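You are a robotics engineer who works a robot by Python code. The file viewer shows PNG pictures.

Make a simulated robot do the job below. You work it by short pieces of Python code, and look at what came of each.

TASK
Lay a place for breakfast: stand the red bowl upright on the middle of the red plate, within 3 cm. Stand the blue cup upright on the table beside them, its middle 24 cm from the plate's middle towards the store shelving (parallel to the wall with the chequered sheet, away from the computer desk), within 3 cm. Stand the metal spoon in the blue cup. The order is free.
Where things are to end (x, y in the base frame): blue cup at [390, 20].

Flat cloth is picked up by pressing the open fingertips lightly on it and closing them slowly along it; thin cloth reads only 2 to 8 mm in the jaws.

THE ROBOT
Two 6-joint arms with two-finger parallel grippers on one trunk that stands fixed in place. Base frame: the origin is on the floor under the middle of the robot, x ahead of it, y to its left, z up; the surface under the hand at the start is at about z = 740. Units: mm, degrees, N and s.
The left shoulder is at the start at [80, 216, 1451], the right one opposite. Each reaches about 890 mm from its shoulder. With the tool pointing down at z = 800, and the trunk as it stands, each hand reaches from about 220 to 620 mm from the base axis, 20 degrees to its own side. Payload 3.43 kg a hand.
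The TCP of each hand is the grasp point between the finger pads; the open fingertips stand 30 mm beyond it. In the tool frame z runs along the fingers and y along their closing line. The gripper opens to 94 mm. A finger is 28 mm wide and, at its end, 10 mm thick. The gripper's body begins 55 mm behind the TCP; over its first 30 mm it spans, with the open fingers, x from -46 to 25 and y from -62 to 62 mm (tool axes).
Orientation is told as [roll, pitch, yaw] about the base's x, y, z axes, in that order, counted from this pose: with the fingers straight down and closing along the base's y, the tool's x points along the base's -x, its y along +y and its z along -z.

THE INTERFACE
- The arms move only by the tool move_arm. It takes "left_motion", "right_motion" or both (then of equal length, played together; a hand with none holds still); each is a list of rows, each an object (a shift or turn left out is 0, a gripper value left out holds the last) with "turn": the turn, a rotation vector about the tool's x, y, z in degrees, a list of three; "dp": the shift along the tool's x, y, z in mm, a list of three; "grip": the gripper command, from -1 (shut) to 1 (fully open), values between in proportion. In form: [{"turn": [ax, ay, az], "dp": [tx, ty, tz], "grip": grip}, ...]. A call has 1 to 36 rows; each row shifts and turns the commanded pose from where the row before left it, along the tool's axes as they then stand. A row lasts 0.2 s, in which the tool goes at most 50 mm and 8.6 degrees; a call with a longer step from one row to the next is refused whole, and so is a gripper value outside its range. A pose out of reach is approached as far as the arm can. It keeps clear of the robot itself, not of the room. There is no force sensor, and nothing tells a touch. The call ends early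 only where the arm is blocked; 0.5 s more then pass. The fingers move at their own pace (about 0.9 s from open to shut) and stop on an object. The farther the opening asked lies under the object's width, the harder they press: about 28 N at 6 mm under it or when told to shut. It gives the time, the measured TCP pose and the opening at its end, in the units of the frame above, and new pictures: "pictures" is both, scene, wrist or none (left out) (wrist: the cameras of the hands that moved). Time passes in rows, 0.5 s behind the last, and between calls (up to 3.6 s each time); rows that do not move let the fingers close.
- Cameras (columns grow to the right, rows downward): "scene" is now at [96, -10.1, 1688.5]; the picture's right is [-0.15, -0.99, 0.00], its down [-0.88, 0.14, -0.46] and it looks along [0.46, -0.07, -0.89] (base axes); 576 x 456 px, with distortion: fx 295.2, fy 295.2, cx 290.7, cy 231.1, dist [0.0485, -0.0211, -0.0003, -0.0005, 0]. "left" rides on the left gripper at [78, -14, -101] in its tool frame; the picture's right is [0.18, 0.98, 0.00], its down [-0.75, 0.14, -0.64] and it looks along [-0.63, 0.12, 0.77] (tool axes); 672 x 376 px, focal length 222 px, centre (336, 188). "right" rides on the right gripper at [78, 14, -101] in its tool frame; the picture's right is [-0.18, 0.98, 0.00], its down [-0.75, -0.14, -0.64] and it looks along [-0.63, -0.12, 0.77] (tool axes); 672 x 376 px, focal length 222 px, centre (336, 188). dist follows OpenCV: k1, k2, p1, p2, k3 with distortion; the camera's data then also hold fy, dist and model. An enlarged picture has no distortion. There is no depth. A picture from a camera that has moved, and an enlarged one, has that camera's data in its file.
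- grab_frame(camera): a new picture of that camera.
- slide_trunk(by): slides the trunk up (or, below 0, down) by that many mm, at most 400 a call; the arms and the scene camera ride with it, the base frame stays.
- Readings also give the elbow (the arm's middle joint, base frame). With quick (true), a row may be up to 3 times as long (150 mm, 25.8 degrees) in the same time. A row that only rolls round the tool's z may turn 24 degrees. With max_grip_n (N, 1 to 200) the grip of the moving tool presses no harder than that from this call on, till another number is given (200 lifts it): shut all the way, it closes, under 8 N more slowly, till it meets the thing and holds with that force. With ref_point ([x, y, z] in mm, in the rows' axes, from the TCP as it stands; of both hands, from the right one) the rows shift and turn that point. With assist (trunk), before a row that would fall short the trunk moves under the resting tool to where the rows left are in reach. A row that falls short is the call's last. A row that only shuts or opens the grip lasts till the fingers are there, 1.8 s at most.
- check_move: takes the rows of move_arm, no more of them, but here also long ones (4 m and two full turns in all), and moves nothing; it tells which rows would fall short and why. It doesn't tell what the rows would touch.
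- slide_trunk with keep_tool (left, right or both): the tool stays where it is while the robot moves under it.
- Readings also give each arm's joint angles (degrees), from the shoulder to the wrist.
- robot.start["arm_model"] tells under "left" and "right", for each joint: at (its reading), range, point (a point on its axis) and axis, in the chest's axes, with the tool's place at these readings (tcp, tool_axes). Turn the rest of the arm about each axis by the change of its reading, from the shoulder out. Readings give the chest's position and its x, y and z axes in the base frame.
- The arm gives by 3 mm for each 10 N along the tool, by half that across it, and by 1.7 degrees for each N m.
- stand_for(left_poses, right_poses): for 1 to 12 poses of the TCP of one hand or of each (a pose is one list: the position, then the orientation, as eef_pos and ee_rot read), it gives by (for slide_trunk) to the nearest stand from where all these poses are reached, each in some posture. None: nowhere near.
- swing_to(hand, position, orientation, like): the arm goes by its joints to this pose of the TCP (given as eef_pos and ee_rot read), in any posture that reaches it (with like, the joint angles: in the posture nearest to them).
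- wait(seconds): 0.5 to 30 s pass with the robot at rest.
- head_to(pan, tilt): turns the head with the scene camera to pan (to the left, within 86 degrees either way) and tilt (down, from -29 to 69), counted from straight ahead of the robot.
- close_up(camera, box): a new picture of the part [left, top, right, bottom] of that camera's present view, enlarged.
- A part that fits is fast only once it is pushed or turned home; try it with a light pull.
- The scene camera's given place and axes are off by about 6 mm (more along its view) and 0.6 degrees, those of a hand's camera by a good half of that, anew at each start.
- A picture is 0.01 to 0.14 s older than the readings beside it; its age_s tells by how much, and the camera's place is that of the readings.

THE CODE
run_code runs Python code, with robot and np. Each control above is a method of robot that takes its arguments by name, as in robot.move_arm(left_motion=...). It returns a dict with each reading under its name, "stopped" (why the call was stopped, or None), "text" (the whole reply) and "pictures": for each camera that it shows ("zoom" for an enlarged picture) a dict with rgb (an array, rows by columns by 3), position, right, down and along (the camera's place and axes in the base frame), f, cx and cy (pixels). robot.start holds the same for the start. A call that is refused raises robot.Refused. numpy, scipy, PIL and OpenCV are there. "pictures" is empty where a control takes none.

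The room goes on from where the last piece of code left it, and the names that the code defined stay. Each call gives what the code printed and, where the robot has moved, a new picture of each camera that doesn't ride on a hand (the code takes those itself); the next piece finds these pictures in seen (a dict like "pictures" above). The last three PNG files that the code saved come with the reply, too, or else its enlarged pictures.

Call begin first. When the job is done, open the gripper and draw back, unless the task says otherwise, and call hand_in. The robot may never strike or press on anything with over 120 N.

Request:
begin()

```text
The code runs in /workdir/runs/start0.
time: 0.0
left_eef_pos: [490.9, 526.3, 1040.5]
left_ee_rot: [0.1, 0.1, -0.1]
left_grip_width: 94.1
left_joint angles: [37.2, 29.0, 0.0, 84.5, 0.0, -113.5, -37.2]
left_elbow: [249.0, 341.2, 1152.5]
right_eef_pos: [505.4, -302.9, 1004.9]
right_ee_rot: [-0.1, -0.1, 0.1]
right_grip_width: 94.0
right_joint angles: [11.5, 15.1, 0.0, 99.4, 0.0, -114.5, -11.5]
right_elbow: [206.6, -243.5, 1110.1]
trunk travel left (down, up): [-783.0, 57.0]
chest position: [1.1, -0.1, 1450.8]
chest axes: [[1.0, 0.0, -0.0002], [0.0, 1.0, -0.0001], [0.0002, 0.0001, 1.0]]
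head pan, tilt: [-8.8, 62.6]
at 0 s; pictures: scene
```

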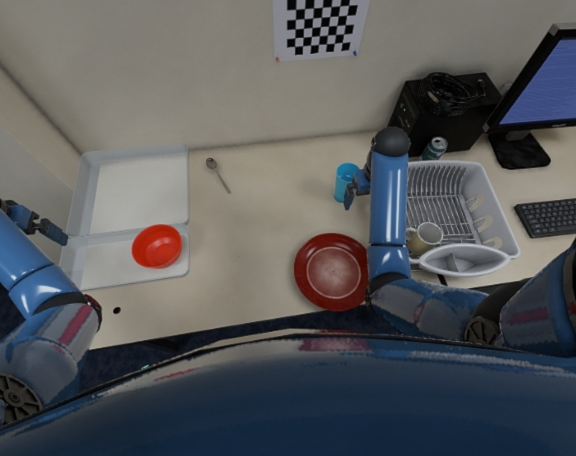

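```python
from PIL import Image
import cv2, json
s=robot.start
for k,v in s.items():
    if k!='pictures': print(k, v)
print({k:{kk:(vv if kk!='rgb' else vv.shape) for kk,vv in v.items()} for k,v in s['pictures'].items()})
def save(p,name,scale=1):
    im=Image.fromarray(p['rgb'])
    if scale!=1: im=im.resize((int(im.width*scale),int(im.height*scale)),Image.LANCZOS)
    im.save(name)
z1=robot.close_up(camera='scene',box=[40,120,260,300])
z2=robot.close_up(camera='scene',box=[270,130,490,320])
print(z1['text'])
print({kk:(vv if kk!='rgb' else vv.shape) for kk,vv in z1['pictures']['zoom'].items()})
```

```text
stopped None
text time: 0.0
left_eef_pos: [490.9, 526.3, 1040.5]
left_ee_rot: [0.1, 0.1, -0.1]
left_grip_width: 94.1
left_joint angles: [37.2, 29.0, 0.0, 84.5, 0.0, -113.5, -37.2]
left_elbow: [249.0, 341.2, 1152.5]
right_eef_pos: [505.4, -302.9, 1004.9]
right_ee_rot: [-0.1, -0.1, 0.1]
right_grip_width: 94.0
right_joint angles: [11.5, 15.1, 0.0, 99.4, 0.0, -114.5, -11.5]
right_elbow: [206.6, -243.5, 1110.1]
trunk travel left (down, up): [-783.0, 57.0]
chest position: [1.1, -0.1, 1450.8]
chest axes: [[1.0, 0.0, -0.0002], [0.0, 1.0, -0.0001], [0.0002, 0.0001, 1.0]]
head pan, tilt: [-8.8, 62.6]
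time 0.0
left_eef_pos [490.9, 526.3, 1040.5]
left_ee_rot [0.1, 0.1, -0.1]
left_grip_width 94.1
left_joint angles [37.2, 29.0, 0.0, 84.5, 0.0, -113.5, -37.2]
left_elbow [249.0, 341.2, 1152.5]
right_eef_pos [505.4, -302.9, 1004.9]
right_ee_rot [-0.1, -0.1, 0.1]
right_grip_width 94.0
right_joint angles [11.5, 15.1, 0.0, 99.4, 0.0, -114.5, -11.5]
right_elbow [206.6, -243.5, 1110.1]
trunk travel left (down, up) [-783.0, 57.0]
chest position [1.1, -0.1, 1450.8]
chest axes [[1.0, 0.0, -0.0002], [0.0, 1.0, -0.0001], [0.0002, 0.0001, 1.0]]
head pan, tilt [-8.8, 62.6]
arm_model {'left': {'at': [37.17, 28.97, 0.0, 84.54, 0.0, -113.51, -37.17], 'range': [[-107.0, 107.0], [-66.0, 124.0], [0.0, 0.0], [2.0, 147.0], [-164.0, 164.0], [-115.0, 115.0], [-172.0, 172.0]], 'point': [[79.6, 215.5, 102.1], [79.7, 215.6, 0.2], [121.6, 247.4, -94.9], [245.4, 341.2, -298.9], [331.4, 406.4, -292.3], [489.2, 526.1, -206.1], [489.2, 526.1, -276.1]], 'axis': [[-0.0002, -0.0001, 1.0], [0.6042, -0.7968, 0.0001], [0.0, 0.0, 0.0], [0.6042, -0.7968, 0.0001], [-0.7306, -0.554, -0.3991], [0.6042, -0.7968, 0.0001], [-0.0002, -0.0001, 1.0]], 'slides': [False, False, False, False, False, False, False], 'tcp': [489.2, 526.1, -411.1], 'tool_axes': [[-1.0, -0.0001, -0.0002], [-0.0001, 1.0, 0.0001], [0.0002, 0.0001, -1.0]]}, 'right': {'at': [11.51, 15.14, 0.0, 99.39, 0.0, -114.53, -11.52], 'range': [[-107.0, 107.0], [-66.0, 124.0], [0.0, 0.0], [2.0, 147.0], [-164.0, 164.0], [-115.0, 115.0], [-172.0, 172.0]], 'point': [[79.6, -215.7, 102.1], [79.7, -215.7, 0.2], [107.5, -221.4, -104.7], [207.5, -241.7, -340.0], [313.1, -263.2, -331.4], [505.6, -302.5, -241.7], [505.6, -302.5, -311.7]], 'axis': [[0.0002, 0.0001, -1.0], [-0.1996, -0.9799, -0.0001], [0.0, 0.0, 0.0], [-0.1996, -0.9799, -0.0001], [0.8913, -0.1816, 0.4154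], [-0.1996, -0.9799, -0.0001], [0.0002, 0.0, -1.0]], 'slides': [False, False, False, False, False, False, False], 'tcp': [505.6, -302.5, -446.7], 'tool_axes': [[-1.0, 0.0, -0.0002], [0.0, 1.0, 0.0], [0.0002, 0.0, -1.0]]}}
{'scene': {'position': array([  96. ,  -10.1, 1688.5]), 'right': array([-1.537e-01, -9.881e-01,  1.000e-04]), 'down': array([-0.877 ,  0.1364, -0.4607]), 'along': array([ 0.4552, -0.0709, -0.8875]), 'f': 295.2, 'cx': 290.7, 'cy': 231.1, 'fy': 295.2, 'dist': array([ 0.0485, -0.0211, -0.0003, -0.0005,  0.    ]), 'model': 'radial', 'age_s': 0.11, 'rgb': (456, 576, 3)}, 'right': {'position': array([ 427.1, -287.4, 1102.8]), 'right': array([ 0.183 ,  0.9831, -0.    ]), 'down': array([ 0.7543, -0.1404,  0.6413]), 'along': array([ 0.6305, -0.1174, -0.7672]), 'f': 221.6, 'cx': 336.0, 'cy': 188.0, 'age_s': 0.117, 'rgb': (376, 672, 3)}, 'left': {'position': array([ 411.5,  511.5, 1139.7]), 'right': array([-1.843e-01,  9.829e-01, -9.000e-04]), 'down': array([0.7534, 0.1418, 0.6421]), 'along': array([ 0.6312,  0.1176, -0.7666]), 'f': 221.6, 'cx': 336.0, 'cy': 188.0, 'age_s': 0.11, 'rgb': (376, 672, 3)}}
2.54 times; it has an f, cx and cy of its own
{'position': array([  96. ,  -10.1, 1688.5]), 'right': array([-1.537e-01, -9.881e-01,  1.000e-04]), 'down': array([-0.877 ,  0.1364, -0.4607]), 'along': array([ 0.4552, -0.0709, -0.8875]), 'f': 749.6, 'cx': 637.2, 'cy': 279.9, 'age_s': 0.11, 'rgb': (454, 576, 3)}
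at 0 s; pictures: 002_zoom.png, 003_zoom.png
```

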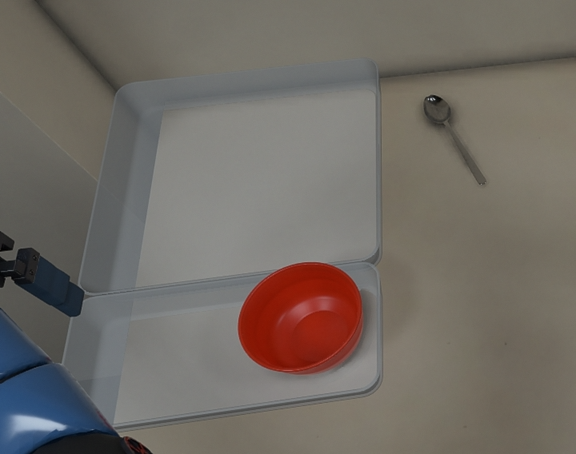

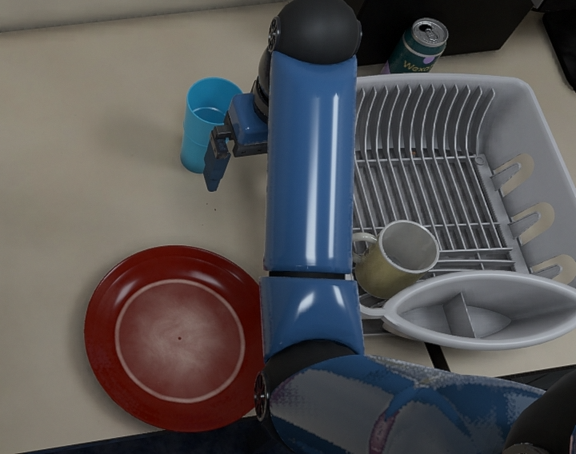

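```python
from scipy.spatial.transform import Rotation as Rot
def ray(p,u,v):
    x=(u-p['cx'])/p['f']; y=(v-p['cy'])/p.get('fy',p['f'])
    if 'dist' in p and p['dist'] is not None:
        K=np.array([[p['f'],0,p['cx']],[0,p.get('fy',p['f']),p['cy']],[0,0,1]])
        x,y=cv2.undistortPoints(np.array([[[u,v]]],float),K,np.array(p['dist'],float))[0,0]
    d=np.array(p['along'])+x*np.array(p['right'])+y*np.array(p['down'])
    return np.array(p['position'],float), d/np.linalg.norm(d)
def onz(p,u,v,z):
    o,d=ray(p,u,v); return o+d*(z-o[2])/d[2]
def proj(p,X):
    X=np.atleast_2d(np.array(X,float))-np.array(p['position'])
    c=np.stack([X@p['right'],X@p['down'],X@p['along']],1)
    if 'dist' in p and p['dist'] is not None:
        K=np.array([[p['f'],0,p['cx']],[0,p.get('fy',p['f']),p['cy']],[0,0,1]])
        return cv2.projectPoints(c,np.zeros(3),np.zeros(3),K,np.array(p['dist'],float))[0][:,0]
    return np.stack([p['cx']+p['f']*c[:,0]/c[:,2],p['cy']+p['f']*c[:,1]/c[:,2]],1)
def tri(rays):
    A=np.zeros((3,3));b=np.zeros(3)
    for o,d in rays:
        M=np.eye(3)-np.outer(d,d);A+=M;b+=M@o
    X=np.linalg.solve(A,b)
    return X,[float(np.linalg.norm(np.cross(X-o,d))) for o,d in rays]
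np.set_printoptions(precision=1,suppress=True)
Z1=z1['pictures']['zoom'];Z2=z2['pictures']['zoom']
print('plate',onz(Z2,180,339,745))
print('cup base',onz(Z2,203,155,740))
print('spoon',onz(Z1,434,98,745),onz(Z1,482,182,742))
print('bowl rim',onz(Z1,300,318,800))
for c in [(383,395),(116,432),(378,262),(376,60)]: print(onz(Z1,*c,770))
L=robot.grab_frame(camera='left')['pictures']['left']
R=robot.grab_frame(camera='right')['pictures']['right']
save(L,'L.png',1.5);save(R,'R.png',1.5)
```

```text
plate [ 405.9 -204.   745. ]
cup base [ 706.  -309.9  740. ]
spoon [959.2 189.2 745. ] [784.2 122.5 742. ]
bowl rim [563.9 361.  800. ]
[453.2 263.2 770. ]
[455.6 592.7 770. ]
[650.6 270.2 770. ]
[1031.2  274.8  770. ]
at 0 s; pictures: L.png, R.png
```

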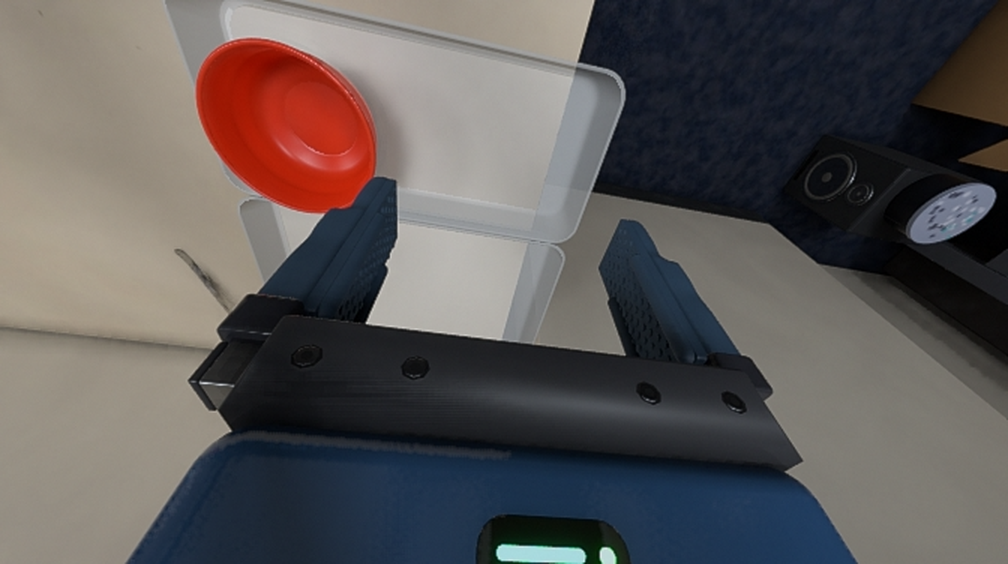

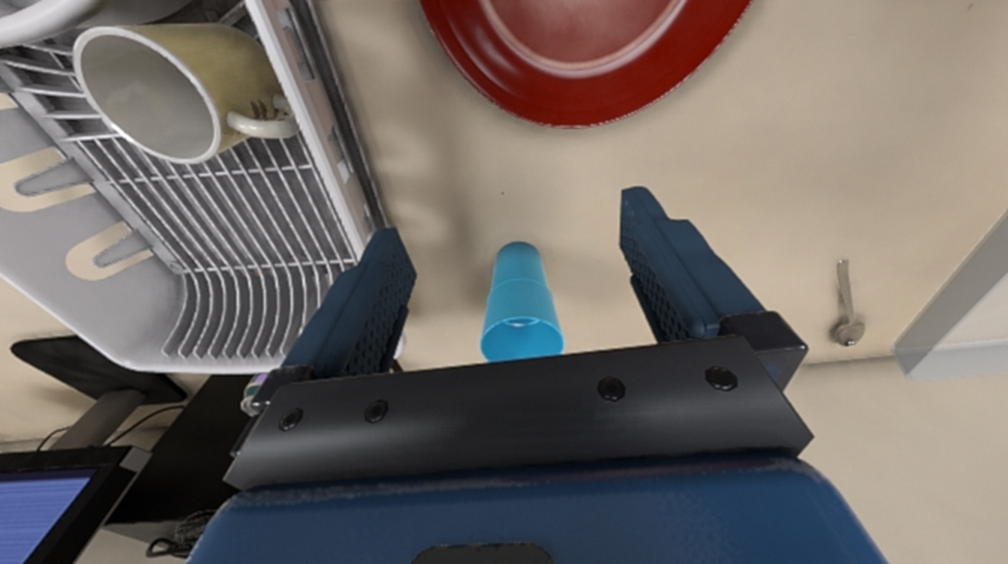

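```python
r=robot.head_to(pan=55,tilt=25); A=r['pictures']['scene']; save(A,'A.png',1.5)
r=robot.head_to(pan=0,tilt=35); B=r['pictures']['scene']; save(B,'B.png',1.5)
r=robot.head_to(pan=0,tilt=60); C=r['pictures']['scene']; save(C,'C.png',2)
print(r['text'])
```

```text
time: 4.7
left_eef_pos: [490.8, 526.3, 1040.6]
left_ee_rot: [0.1, 0.1, -0.1]
left_grip_width: 94.1
left_joint angles: [37.2, 29.0, 0.0, 84.5, 0.0, -113.5, -37.2]
left_elbow: [249.0, 341.2, 1152.5]
right_eef_pos: [505.3, -303.0, 1004.9]
right_ee_rot: [-0.1, -0.1, 0.1]
right_grip_width: 94.0
right_joint angles: [11.5, 15.1, 0.0, 99.4, 0.0, -114.5, -11.5]
right_elbow: [206.6, -243.5, 1110.1]
trunk travel left (down, up): [-783.0, 57.0]
chest position: [1.0, -0.1, 1450.8]
chest axes: [[1.0, 0.0, -0.0001], [0.0, 1.0, 0.0], [0.0001, 0.0, 1.0]]
head pan, tilt: [0.0, 60.1]
at 5 s; pictures: scene, A.png, B.png, C.png
```

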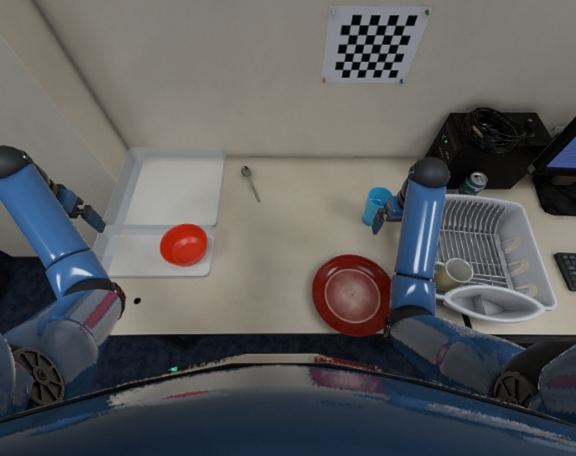

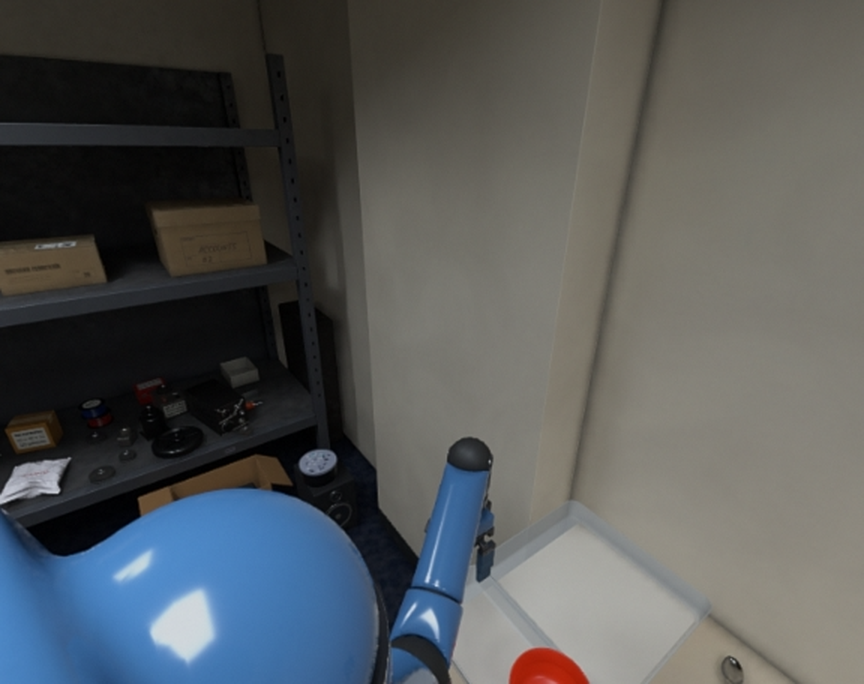

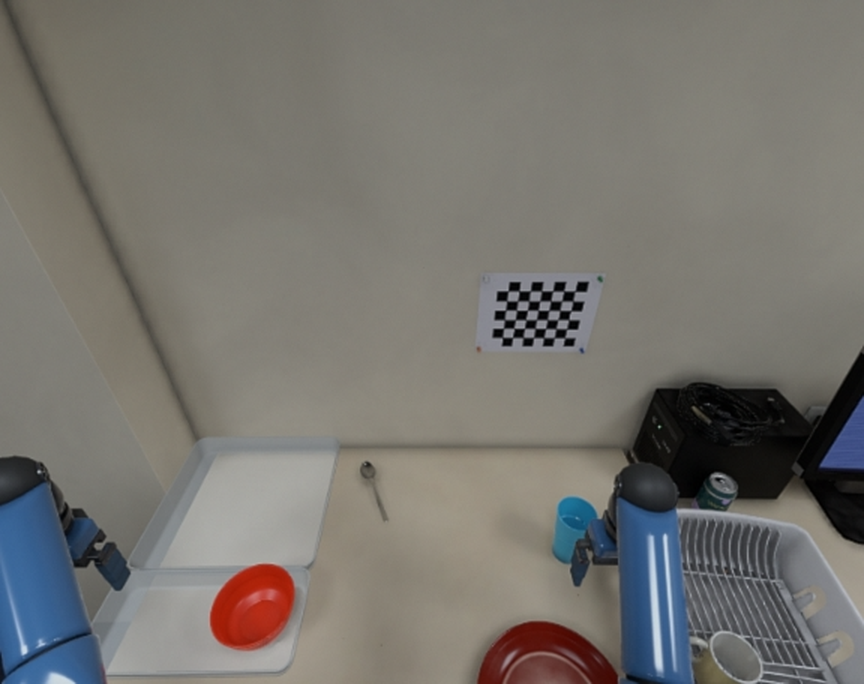

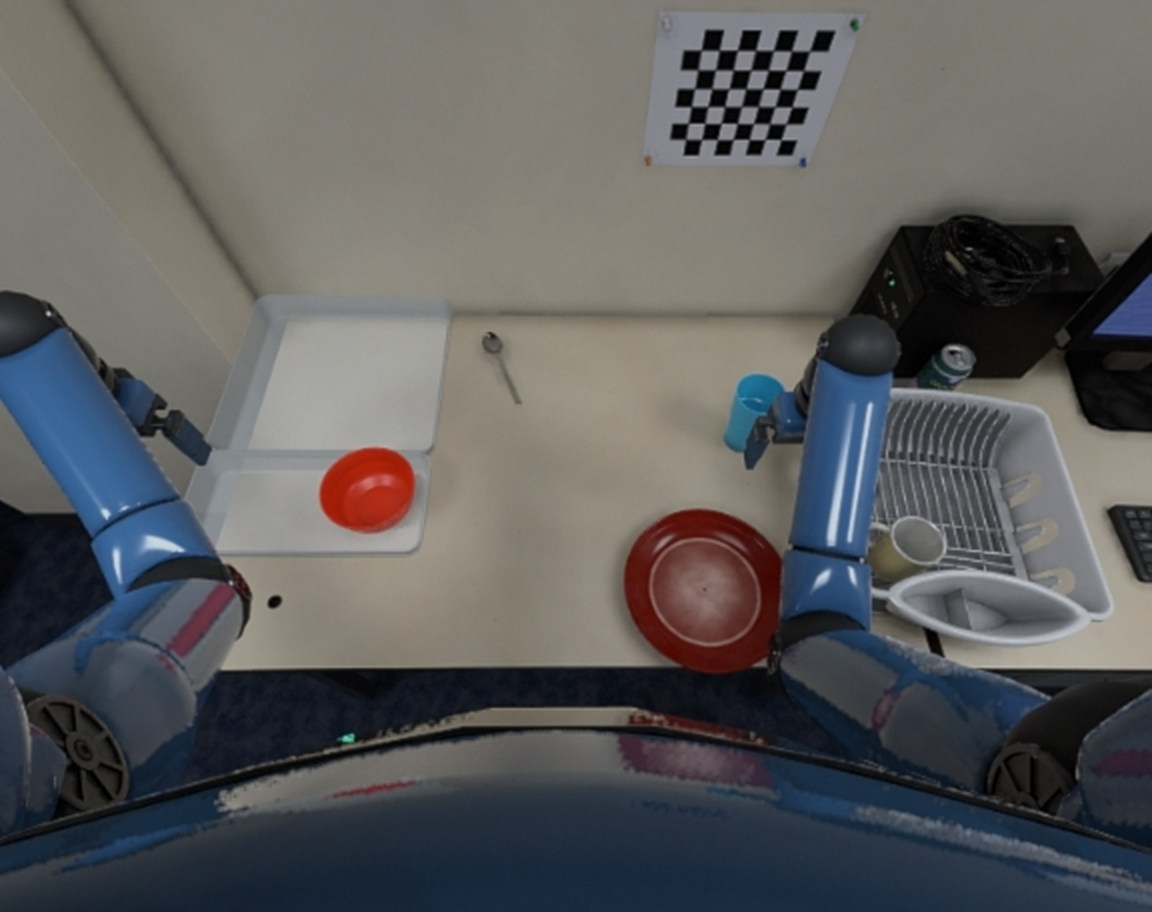

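```python
R0=np.diag([-1.,1,-1])
def RM(rpy): return Rot.from_euler('xyz',rpy,degrees=True).as_matrix()@R0
def RPY(M): return Rot.from_matrix(M@R0.T).as_euler('xyz',degrees=True)
ST=dict(r)
def upd(r):
    global ST
    if 'left_eef_pos' in r: ST=dict(r)
    return r
def pose(h): return np.array(ST[h+'_eef_pos'],float),RM(ST[h+'_ee_rot'])
def rows_between(p0,M0,p1,M1,step=25,astep=6,grip=None,n=None,ease=True):
    rv=Rot.from_matrix(M0.T@M1).as_rotvec()
    D=np.linalg.norm(p1-p0);A=np.degrees(np.linalg.norm(rv))
    if n is None:
        n=max(1,int(np.ceil(max(D/step,A/astep))))
    if ease and n>=3:
        w=np.array([0.35,0.7]+[1]*(n-2)+[0.7,0.35])
    else: w=np.ones(n)
    ts=np.cumsum(w)/w.sum()
    rows=[];pp,MM=p0,M0
    for t in ts:
        p=p0+(p1-p0)*t;M=M0@Rot.from_rotvec(rv*t).as_matrix()
        row={'dp':(MM.T@(p-pp)).tolist(),'turn':np.degrees(Rot.from_matrix(MM.T@M).as_rotvec()).tolist()}
        if grip is not None: row['grip']=grip
        rows.append(row);pp,MM=p,M
    return rows
def status(h):
    print(h,'pos',ST[h+'_eef_pos'],'rot',ST[h+'_ee_rot'],'w',ST[h+'_grip_width'],'q',ST[h+'_joint angles'],'elbow',ST[h+'_elbow'],'chest z',ST['chest position'][2],'stopped',ST.get('stopped'))
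def go(h,p,ori=None,step=25,astep=6,grip=None,check=True,**kw):
    p0,M0=pose(h)
    M1=M0 if ori is None else (RM(ori) if np.ndim(ori)==1 else np.array(ori))
    rows=rows_between(p0,M0,np.array(p,float),M1,step,astep,grip)
    for i in range(0,len(rows),36):
        r=upd(robot.move_arm(**{h+'_motion':rows[i:i+36]},**kw))
        if r['stopped']: print('STOPPED',r['stopped']);break
    status(h)
    return r
def chk(h,p,ori=None):
    p0,M0=pose(h)
    M1=M0 if ori is None else (RM(ori) if np.ndim(ori)==1 else np.array(ori))
    rows=rows_between(p0,M0,np.array(p,float),M1,40,8,ease=False)
    if len(rows)>36: rows=rows_between(p0,M0,np.array(p,float),M1,n=36,ease=False)
    r=robot.check_move(**{h+'_motion':rows}); print(r['text']); return r
def grip(h,g,**kw):
    r=upd(robot.move_arm(**{h+'_motion':[{'grip':g}]},**kw)); status(h); return r
AM=robot.start['arm_model']
def fk(h,q,cz):
    m=AM[h];Rr=np.eye(3);t=np.zeros(3);pts=[]
    for i in range(7):
        pt=np.array(m['point'][i]);ax=np.array(m['axis'][i])
        pts.append(Rr@pt+t)
        if np.linalg.norm(ax)<0.5: continue
        Ri=Rot.from_rotvec(ax/np.linalg.norm(ax)*np.radians(q[i]-m['at'][i])).as_matrix()
        t=Rr@(pt-Ri@pt)+t;Rr=Rr@Ri
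    off=np.array([1,0,cz])
    return Rr@np.array(m['tcp'])+t+off,Rr@np.array(m['tool_axes']).T,np.array(pts)+off
from scipy.optimize import least_squares
def ik(h,p,M,cz,q0):
    idx=[0,1,3,4,5,6];rg=np.array(AM[h]['range'])[idx]
    def full(x):
        q=np.zeros(7);q[idx]=x;return q
    def res(x):
        P,Mx,_=fk(h,full(x),cz)
        return np.r_[P-p,300*Rot.from_matrix(Mx.T@M).as_rotvec()]
    x0=np.clip(np.array(q0,float)[idx],rg[:,0]+.01,rg[:,1]-.01)
    s=least_squares(res,x0,bounds=(rg[:,0],rg[:,1]))
    return full(s.x),np.linalg.norm(s.fun)
print(fk('left',ST['left_joint angles'],1450.8))
def zoom(cam,box,name=None):
    z=robot.close_up(camera=cam,box=box)['pictures']['zoom']
    if name: save(z,name,1.5)
    return z
Zb=zoom('scene',[135,205,235,285],'Zb.png')
Zc=zoom('scene',[335,170,425,242],'Zc.png')
Zs=zoom('scene',[205,147,300,222],'Zs.png')
```

```text
(array([ 490.2,  526.4, 1039.8]), array([[-1., -0.,  0.],
       [-0.,  1.,  0.],
       [-0.,  0., -1.]]), array([[  80.6,  215.5, 1552.9],
       [  80.7,  215.6, 1451. ],
       [ 122.6,  247.5, 1355.9],
       [ 246.5,  341.4, 1152. ],
       [ 332.4,  406.6, 1158.6],
       [ 490.2,  526.4, 1244.8],
       [ 490.2,  526.4, 1174.8]]))
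at 5 s; pictures: Zb.png, Zc.png, Zs.png
```

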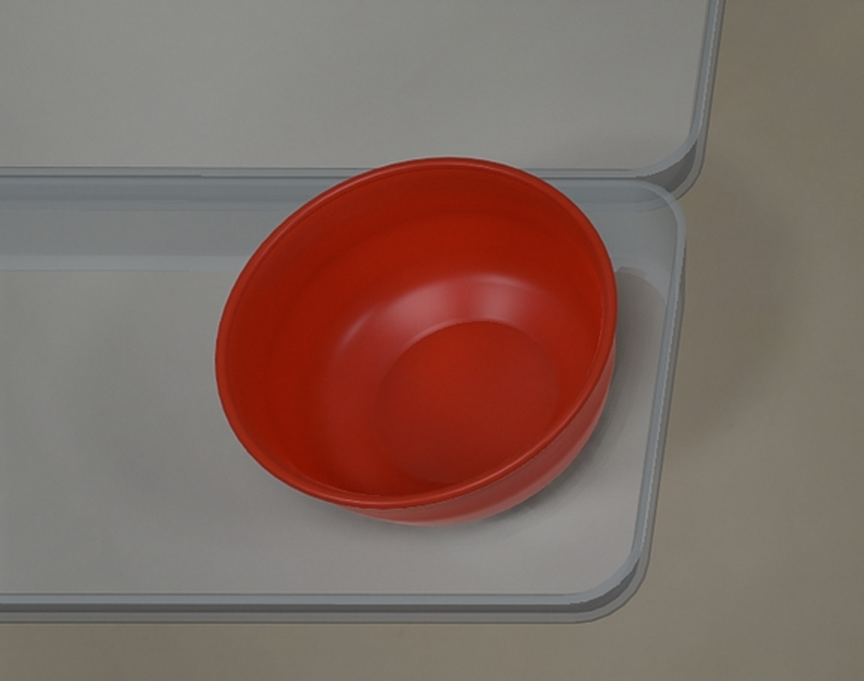

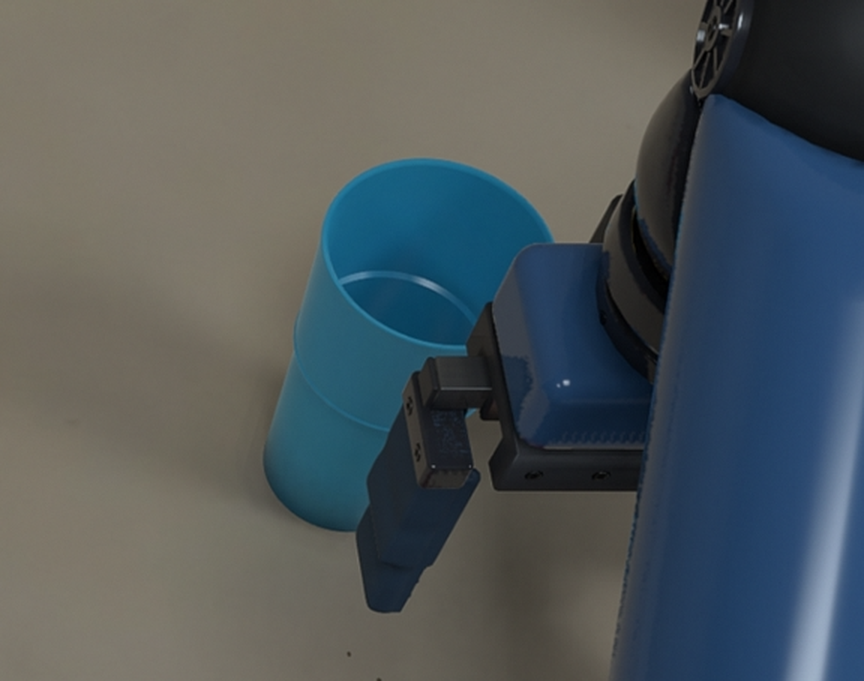

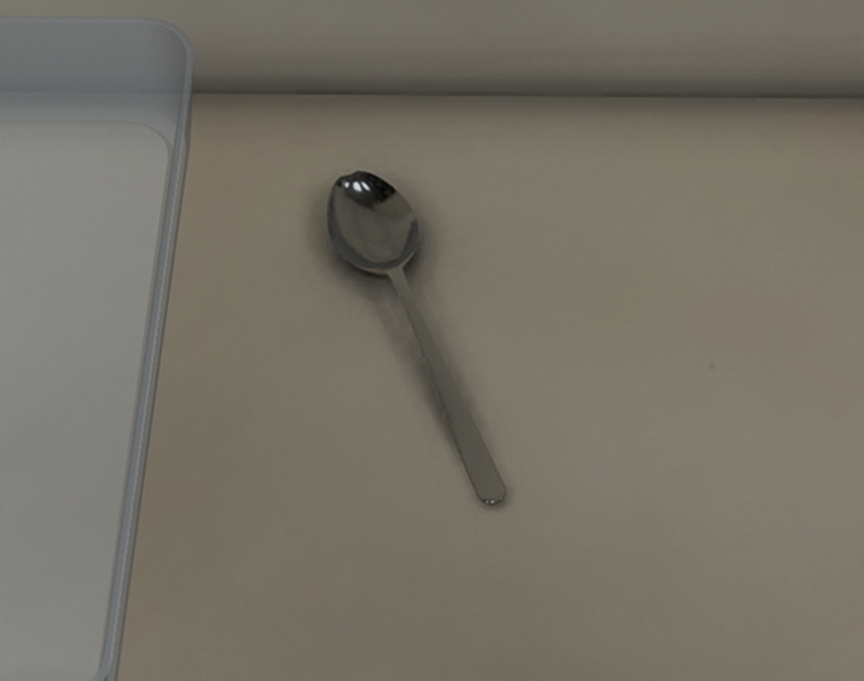

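```python
def fitcirc(obs,x0,fixz=None):
    def res(x):
        z=x[2] if fixz is None else fixz
        out=[]
        for p,pts in obs:
            for u,v in pts:
                P=onz(p,u,v,z); out.append(np.hypot(P[0]-x[0],P[1]-x[1])-x[3])
        return np.array(out)
    s=least_squares(res,x0,loss='soft_l1',f_scale=1.5)
    return s.x,np.sqrt(np.mean(s.fun**2))
bz=np.array([(216,360),(228,300),(270,235),(340,183),(440,157),(520,170),(580,210),(612,270),(615,330),(595,390),(545,450),(480,490),(390,508),(310,495),(250,450),(225,405)])/1.5
bl=np.array([(196,95),(205,60),(250,38),(300,50),(345,85),(372,130),(376,165),(315,213),(270,200),(230,168),(205,130)])/1.5
print('bowl',fitcirc([(Zb,bz),(L,bl)],[560,360,810,75]))
cz_=np.array([(322,235),(335,197),(370,168),(420,158),(470,168),(520,200),(548,235),(330,272),(360,315),(410,342),(450,349)])/1.5
cr=np.array([(481,345),(490,328),(520,317),(548,323),(562,340),(488,358)])/1.5
print('cup',fitcirc([(Zc,cz_),(R,cr)],[700,-310,880,38]))
cb=np.array([(263,460),(270,487),(295,513),(335,529)])/1.5
print([onz(Zc,*c,740) for c in cb])
print('spoon',onz(Zs,356/1.5,171/1.5,752),onz(Zs,395/1.5,270/1.5,748),onz(Zs,494/1.5,505/1.5,742))
print(tri([ray(Zs,494/1.5,505/1.5),ray(R,842/1.5,260/1.5),ray(L,177/1.5,250/1.5)]))
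Zp=zoom('scene',[300,245,410,345],'Zp.png')
Rz=zoom('right',[270,130,430,260],'Rz.png')
```

```text
bowl (array([543.7, 346.6, 837.2,  75.3]), np.float64(3.907651528358166))
cup (array([ 726.7, -317.5,  846.5,   44. ]), np.float64(5.273172920341883))
[array([ 702.1, -269.9,  740. ]), array([ 689.3, -271.1,  740. ]), array([ 677.2, -279.6,  740. ]), array([ 669.8, -294.5,  740. ])]
spoon [955.7 195.2 752. ] [900.2 173.7 748. ] [774.9 122.9 742. ]
(array([763.6, 111.1, 750.2]), [11.232944431671658, 7.148325596517176, 6.770558964662159])
at 5 s; pictures: Zp.png, Rz.png
```

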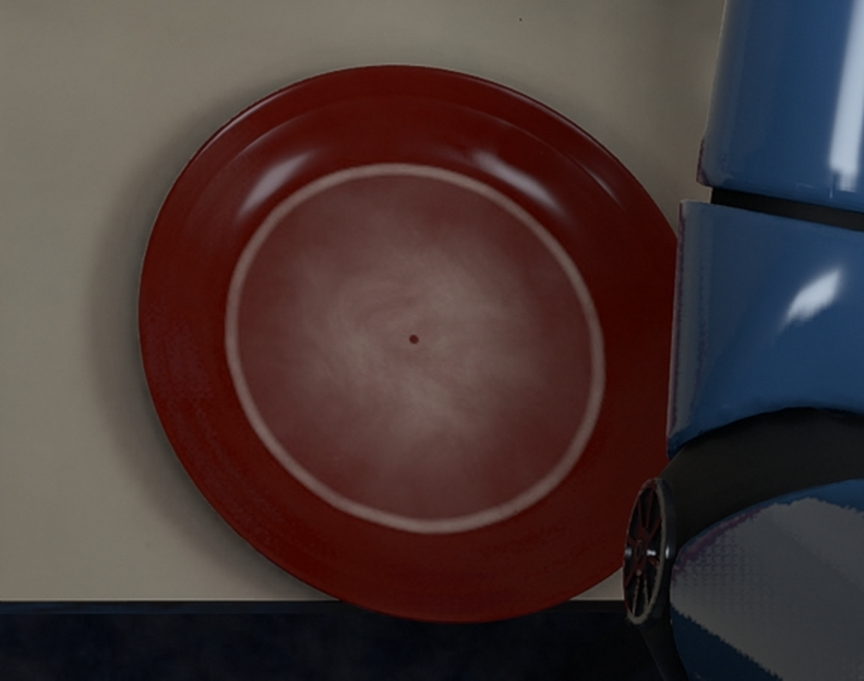

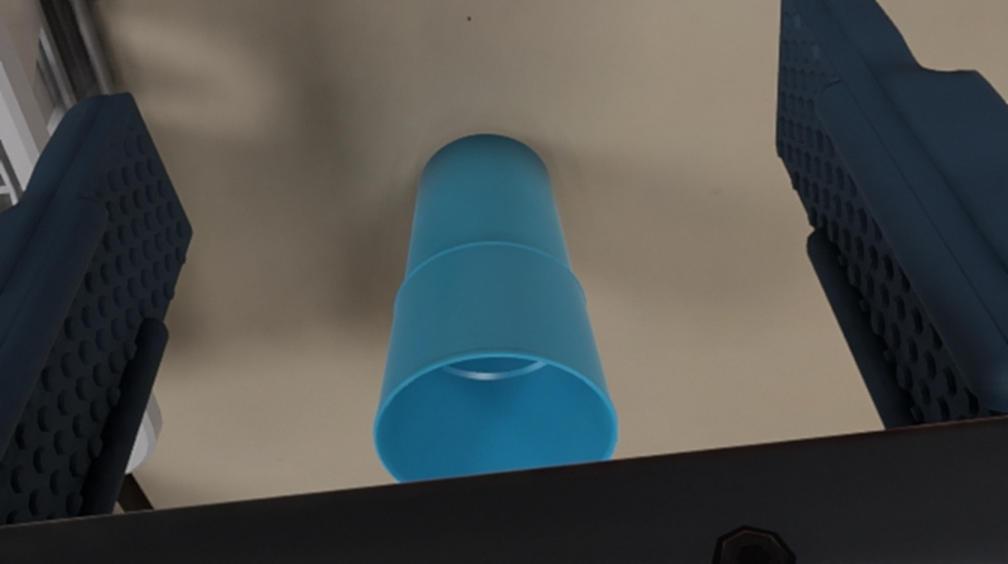

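```python
def pic(cam,name=None,scale=1.5):
    p=robot.grab_frame(camera=cam)['pictures'][cam]
    if name: save(p,name,scale)
    return p
chk('right',[400,-220,930],[0,0,0])
chk('left',[520,370,1000],[0,0,0])
go('right',[400,-220,930],[0,0,0])
R1=pic('right','R1.png')
go('left',[520,370,1000],[0,0,0])
L1=pic('left','L1.png')
```

```text
every row is in reach
every row is in reach
right pos [400.0, -220.8, 931.2] rot [-0.2, -0.1, 0.1] w 94.0 q [0.7, -5.2, 0.0, 110.6, -0.1, -105.4, -0.8] elbow [84.0, -215.4, 1086.5] chest z 1450.8 stopped None
left pos [519.6, 369.3, 999.5] rot [0.2, 0.2, -0.1] w 94.1 q [19.2, 19.7, 0.0, 91.9, -0.1, -111.6, -19.2] elbow [229.8, 267.3, 1122.4] chest z 1450.8 stopped None
at 9 s; pictures: scene, R1.png, L1.png
```

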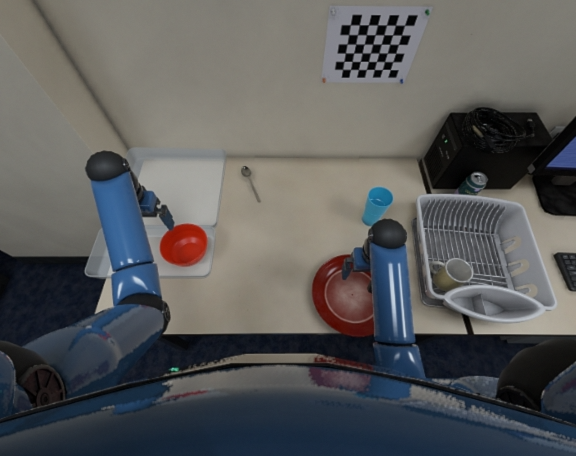

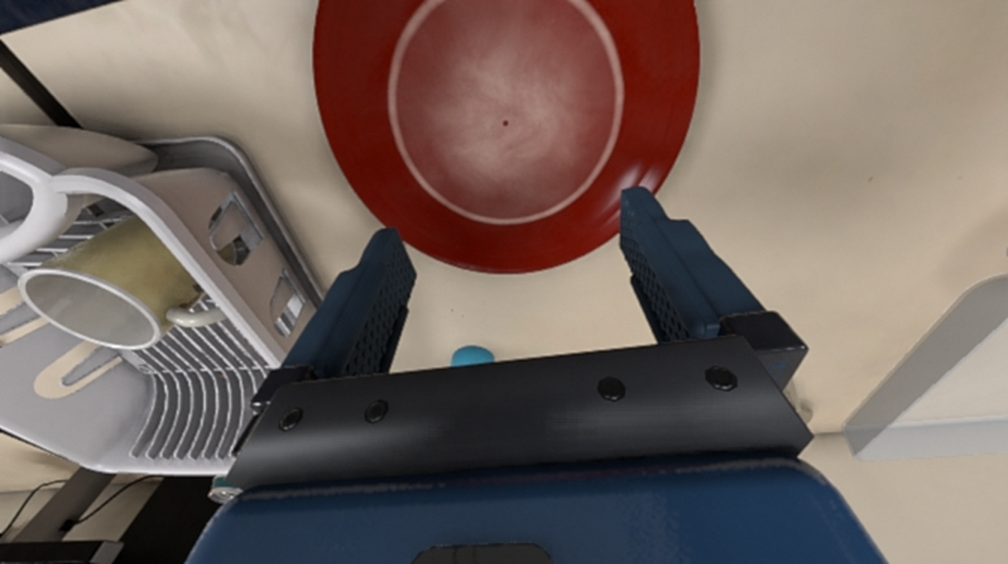

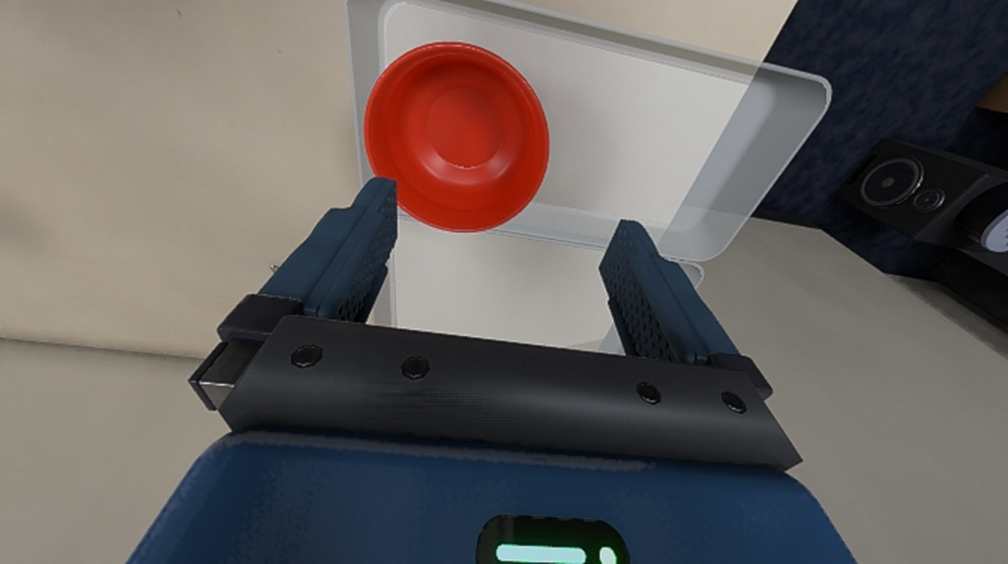

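```python
def redmask(p):
    a=p['rgb'].astype(float); return ((a[...,0]>1.7*a[...,1])&(a[...,0]>1.7*a[...,2])&(a[...,0]>45)).astype(np.uint8)
def contour(m,seed):
    m=cv2.morphologyEx(m,cv2.MORPH_CLOSE,np.ones((3,3),np.uint8))
    cs,_=cv2.findContours(m,cv2.RETR_EXTERNAL,cv2.CHAIN_APPROX_NONE)
    c=[c for c in cs if cv2.pointPolygonTest(c,(float(seed[0]),float(seed[1])),False)>=0]
    return c[0][:,0,:].astype(float)
c1=contour(redmask(L1),(305,90)); c1=c1[~((c1[:,0]<268)&(c1[:,1]>112))][::4]+0.5
c0=contour(redmask(L),(190,80)); c0=c0[(c0[:,0]<200)&(c0[:,1]>40)|(c0[:,0]<185)][::4]+0.5
print('bowl',fitcirc([(L1,c1),(L,c0)],[560,360,810,75]))
for z in (810,820,830,840): print(z,fitcirc([(L1,c1)],[560,360,z,75],z),fitcirc([(L,c0)],[560,360,z,75],z),fitcirc([(Zb,bz)],[560,360,z,75],z))
p1=contour(redmask(R1),(230,60)); p1=p1[(p1[:,1]>3)]
print('plate dot',[onz(R1,505.5/1.5,123/1.5,z) for z in (740,745,750)],onz(Zp,414/1.5,339/1.5,745))
pr1=np.array([(318,10),(313,60),(322,130),(350,190),(378,221),(420,253),(460,268),(500,273),(550,268),(590,252),(615,236),(660,185),(685,135),(700,60),(696,5)])/1.5
pr0=np.array([(420,3),(440,45),(470,85),(520,118),(570,128),(620,118),(680,85),(720,45),(750,3)])/1.5
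print('plate rim',fitcirc([(R1,pr1),(R,pr0)],[400,-220,760,115]))
print('dot on table',tri([ray(R,502.5/1.5,193/1.5),ray(R1,452/1.5,311/1.5)]), onz(Zp,520.5/1.5,19/1.5,740))
```

```text
bowl (array([543.8, 334. , 817.3,  75.8]), np.float64(0.37179522651436187))
810 (array([546.5, 333.5, 810. ,  77.7]), np.float64(0.3799310644316226)) (array([546.8, 330.2, 810.4,  77.7]), np.float64(0.36917891636476535)) (array([559.7, 357.7, 806. ,  77.9]), np.float64(0.788674586933555))
820 (array([542.9, 334.2, 820. ,  75. ]), np.float64(0.36684234966468954)) (array([542.7, 335.7, 823. ,  75.3]), np.float64(0.3579765624001662)) (array([554.5, 353.6, 820.1,  77. ]), np.float64(0.7797127935083347))
830 (array([539.3, 334.9, 833.1,  72.4]), np.float64(0.35375380660977607)) (array([538.6, 341.2, 832. ,  72.9]), np.float64(0.3467748049904715)) (array([549.3, 349.5, 830. ,  76.2]), np.float64(0.7707537716520305))
840 (array([535.7, 335.6, 840. ,  69.7]), np.float64(0.3406654371621463)) (array([534.5, 346.7, 836. ,  70.6]), np.float64(0.3355736652165407)) (array([544. , 345.5, 842.1,  75.3]), np.float64(0.7617937065452351))
plate dot [array([ 394.9, -216.7,  740. ]), array([ 393.7, -216.5,  745. ]), array([ 392.4, -216.3,  750. ])] [ 404.3 -201.7  745. ]
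plate rim (array([ 394. , -217.3,  767.7,  135.4]), np.float64(0.7809654984007892))
dot on table (array([ 591.6, -319.3,  742.4]), [0.5090859713378436, 0.5090859713378099]) [ 578.6 -276.5  740. ]
at 9 s; pictures: none, as the robot has not moved
```

```python
chk('left',[430,345,880],[0,-35,0])
chk('right',[540,-250,900],[0,-35,-15])
go('left',[430,345,880],[0,-35,0])
L2=pic('left','L2.png')
go('right',[540,-250,920],[0,-35,-15])
R2=pic('right','R2.png')
```

```text
every row is in reach
every row is in reach
left pos [430.3, 345.4, 879.3] rot [-0.3, -35.4, 0.6] w 94.1 q [29.2, -13.9, 0.0, 102.8, 19.3, -58.7, -34.5] elbow [34.7, 191.7, 1093.6] chest z 1450.8 stopped None
right pos [541.3, -248.1, 917.5] rot [-0.2, -34.6, -15.0] w 94.0 q [0.4, -1.4, 0.0, 97.9, -9.4, -63.0, 16.4] elbow [110.1, -213.8, 1088.9] chest z 1450.8 stopped None
at 13 s; pictures: scene, L2.png, R2.png
```

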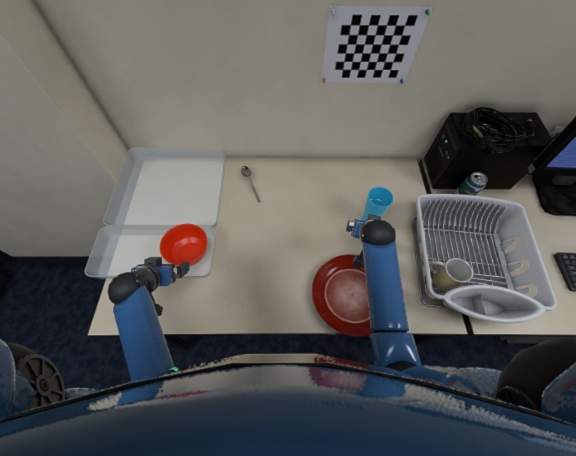

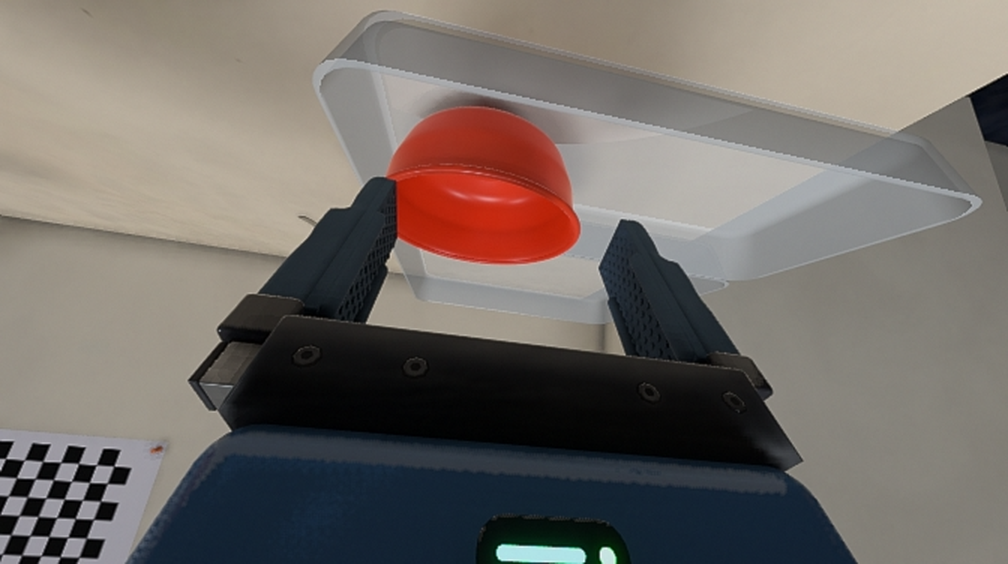

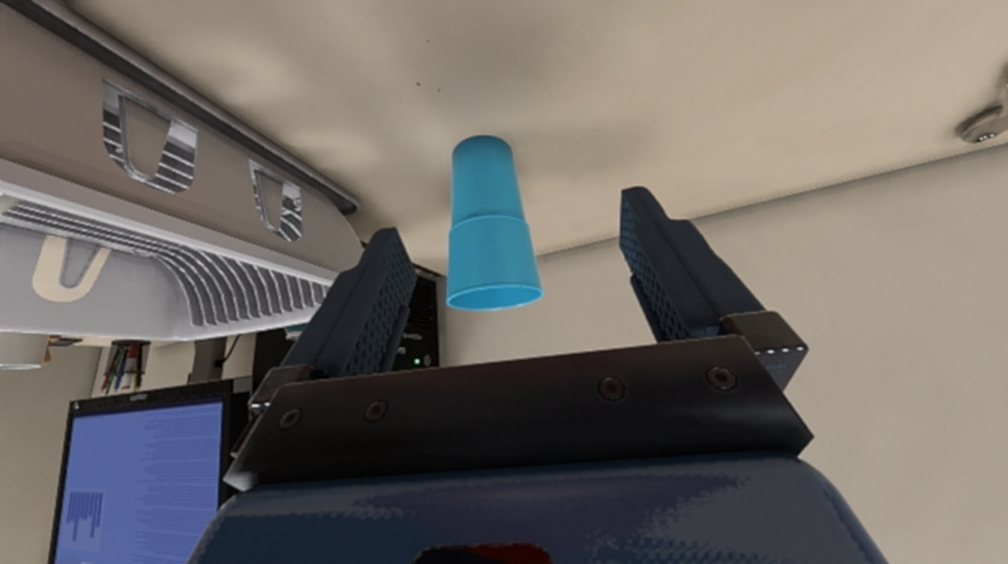

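```python
L2z=zoom('left',[230,50,430,190],'L2z.png')
R2z=zoom('right',[250,80,410,220],'R2z.png')
print(L2z['rgb'].shape,R2z['rgb'].shape)
```

```text
(376, 672, 3) (376, 672, 3)
at 13 s; pictures: L2z.png, R2z.png
```

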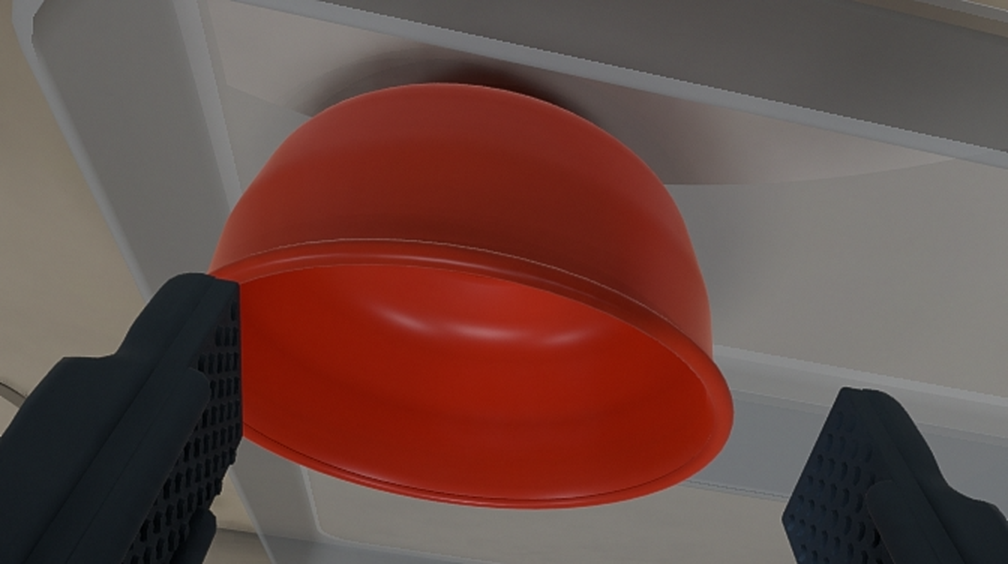

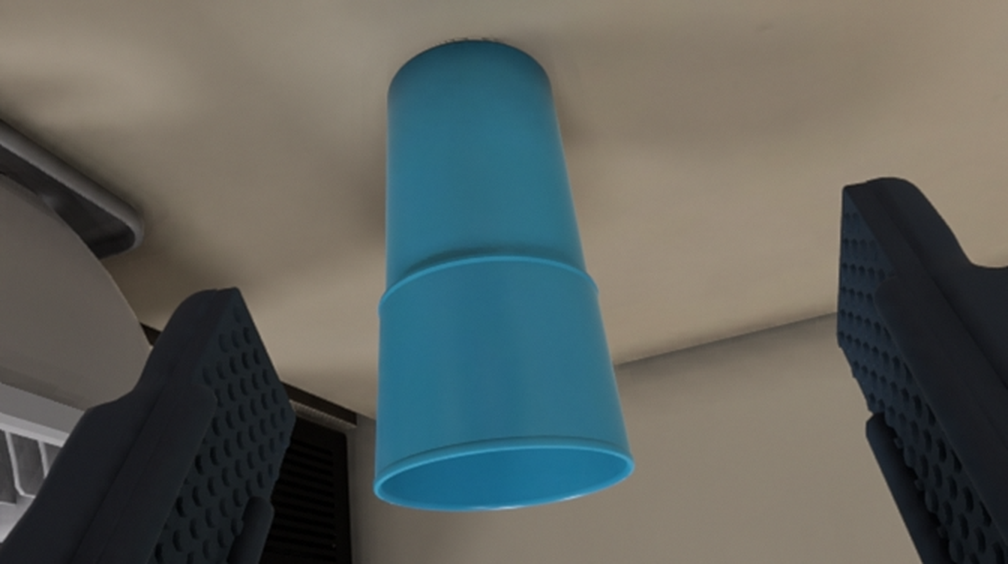

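```python
def sil(p,pts,c):
    out=[]
    for u,v in pts:
        o,d=ray(p,u,v); t=((np.array(c)-o[:2])@d[:2])/(d[:2]@d[:2]); P=o+t*d
        out.append((np.hypot(*(P[:2]-c)),P[2]))
    return np.array(out)
b2=np.array([(734,415),(725,450),(690,480),(620,502),(540,508),(430,498),(330,475),(250,440)])/1.5
print('bowl',fitcirc([(L1,c1),(L,c0),(L2z,b2)],[560,360,810,75]))
print(sil(L2z,np.array([(734,415),(712,350),(709,300),(698,255),(683,215),(660,178),(620,140),(570,110)])/1.5,[544,334]))
cr0=np.array([(375,430),(385,395),(420,367),(490,351),(560,365),(605,395),(618,430),(612,455),(385,465),(398,481)])/1.5
cr2=np.array([(374,488),(385,503),(430,510),(490,511),(560,502),(610,488),(634,466),(620,450),(570,440),(500,440),(440,450),(395,466)])/1.5
x,e=fitcirc([(Rz,cr0),(R2z,cr2)],[700,-310,880,38]);print('cup',x,e)
print(sil(R2z,np.array([(374,488),(378,400),(379,312),(387,280),(386,180),(388,95),(634,466),(615,375),(598,292),(585,262),(568,175),(551,85)])/1.5,x[:2]))
cb0=np.array([(422,175),(445,146),(485,134),(525,145),(548,170)])/1.5
cb2=np.array([(389,88),(415,57),(470,41),(520,50),(548,76)])/1.5
print('cup base',fitcirc([(Rz,cb0),(R2z,cb2)],[700,-310,740,30]))
print('dot',tri([ray(R,502.5/1.5,193/1.5),ray(R1,452/1.5,311/1.5),ray(R2,418/1.5,84/1.5)]))
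```

```text
bowl (array([544.6, 333.7, 815.3,  76.5]), np.float64(0.6003442115750528))
[[ 78.  812.8]
 [ 71.2 792.4]
 [ 69.5 776.6]
 [ 65.6 761.3]
 [ 60.5 746.9]
 [ 52.9 732.8]
 [ 39.7 717.7]
 [ 23.2 706.4]]
cup [ 688.5 -317.7  889.    43.7] 2.8700125542458483
[[ 42.8 888.2]
 [ 39.8 858.4]
 [ 37.7 826.7]
 [ 34.3 814.7]
 [ 32.3 775.3]
 [ 29.4 739.4]
 [ 42.  889.6]
 [ 40.  857.8]
 [ 38.2 827.1]
 [ 35.1 815. ]
 [ 33.2 780.1]
 [ 31.3 741.6]]
cup base (array([ 690.9, -317.2,  740. ,   30.3]), np.float64(0.48236281061639413))
dot (array([ 591.4, -319.5,  741.4]), [0.418579485317655, 1.1530471689348085, 1.358973320300036])
at 13 s; pictures: none, as the robot has not moved
```

```python
rg0=np.array([(483,0),(500,35),(530,62),(580,72),(630,55),(665,25),(683,0)])/1.5
rg1=np.array([(393,100),(400,145),(430,190),(470,215),(510,221),(560,205),(600,165),(620,100),(610,45),(580,5),(430,5),(402,45)])/1.5
print('ring',fitcirc([(R,rg0),(R1,rg1)],[394,-217,750,80]))
go('right',[520,-270,1010],[0,-15,-10])
chk('right',[470,-490,1030],[0,-15,-30])
go('right',[470,-490,1030],[0,-15,-30])
go('left',[470,380,920],[0,-15,0])
Mb=RM([-9,0,0]); Pb=np.array([544.5,333.7+72.5,812.])
go('left',Pb-Mb[:,2]*60,Mb,grip=-0.05)
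L3=pic('left','L3.png')
```

```text
ring (array([ 397.5, -216.5,  732.4,   92.6]), np.float64(1.4135081049119484))
right pos [518.9, -271.0, 1010.2] rot [0.2, -15.4, -10.0] w 94.0 q [6.9, 8.1, 0.0, 108.8, -0.5, -101.6, 2.9] elbow [165.3, -225.7, 1097.3] chest z 1450.8 stopped None
every row is in reach
right pos [469.5, -490.0, 1028.8] rot [0.0, -14.7, -29.9] w 94.0 q [35.8, 14.6, 0.0, 103.7, 1.6, -103.7, -5.4] elbow [184.3, -288.5, 1109.0] chest z 1450.8 stopped None
left pos [468.4, 380.8, 919.7] rot [-0.4, -14.9, 0.1] w 94.1 q [26.2, 3.1, 0.0, 98.4, 6.8, -88.2, -25.6] elbow [130.1, 240.6, 1090.1] chest z 1450.8 stopped None
left pos [544.0, 413.1, 871.7] rot [-8.8, -0.1, -0.3] w 44.9 q [26.2, 28.9, 0.0, 53.9, 7.9, -86.6, -27.3] elbow [266.8, 307.0, 1153.9] chest z 1450.8 stopped None
at 21 s; pictures: scene, L3.png
```

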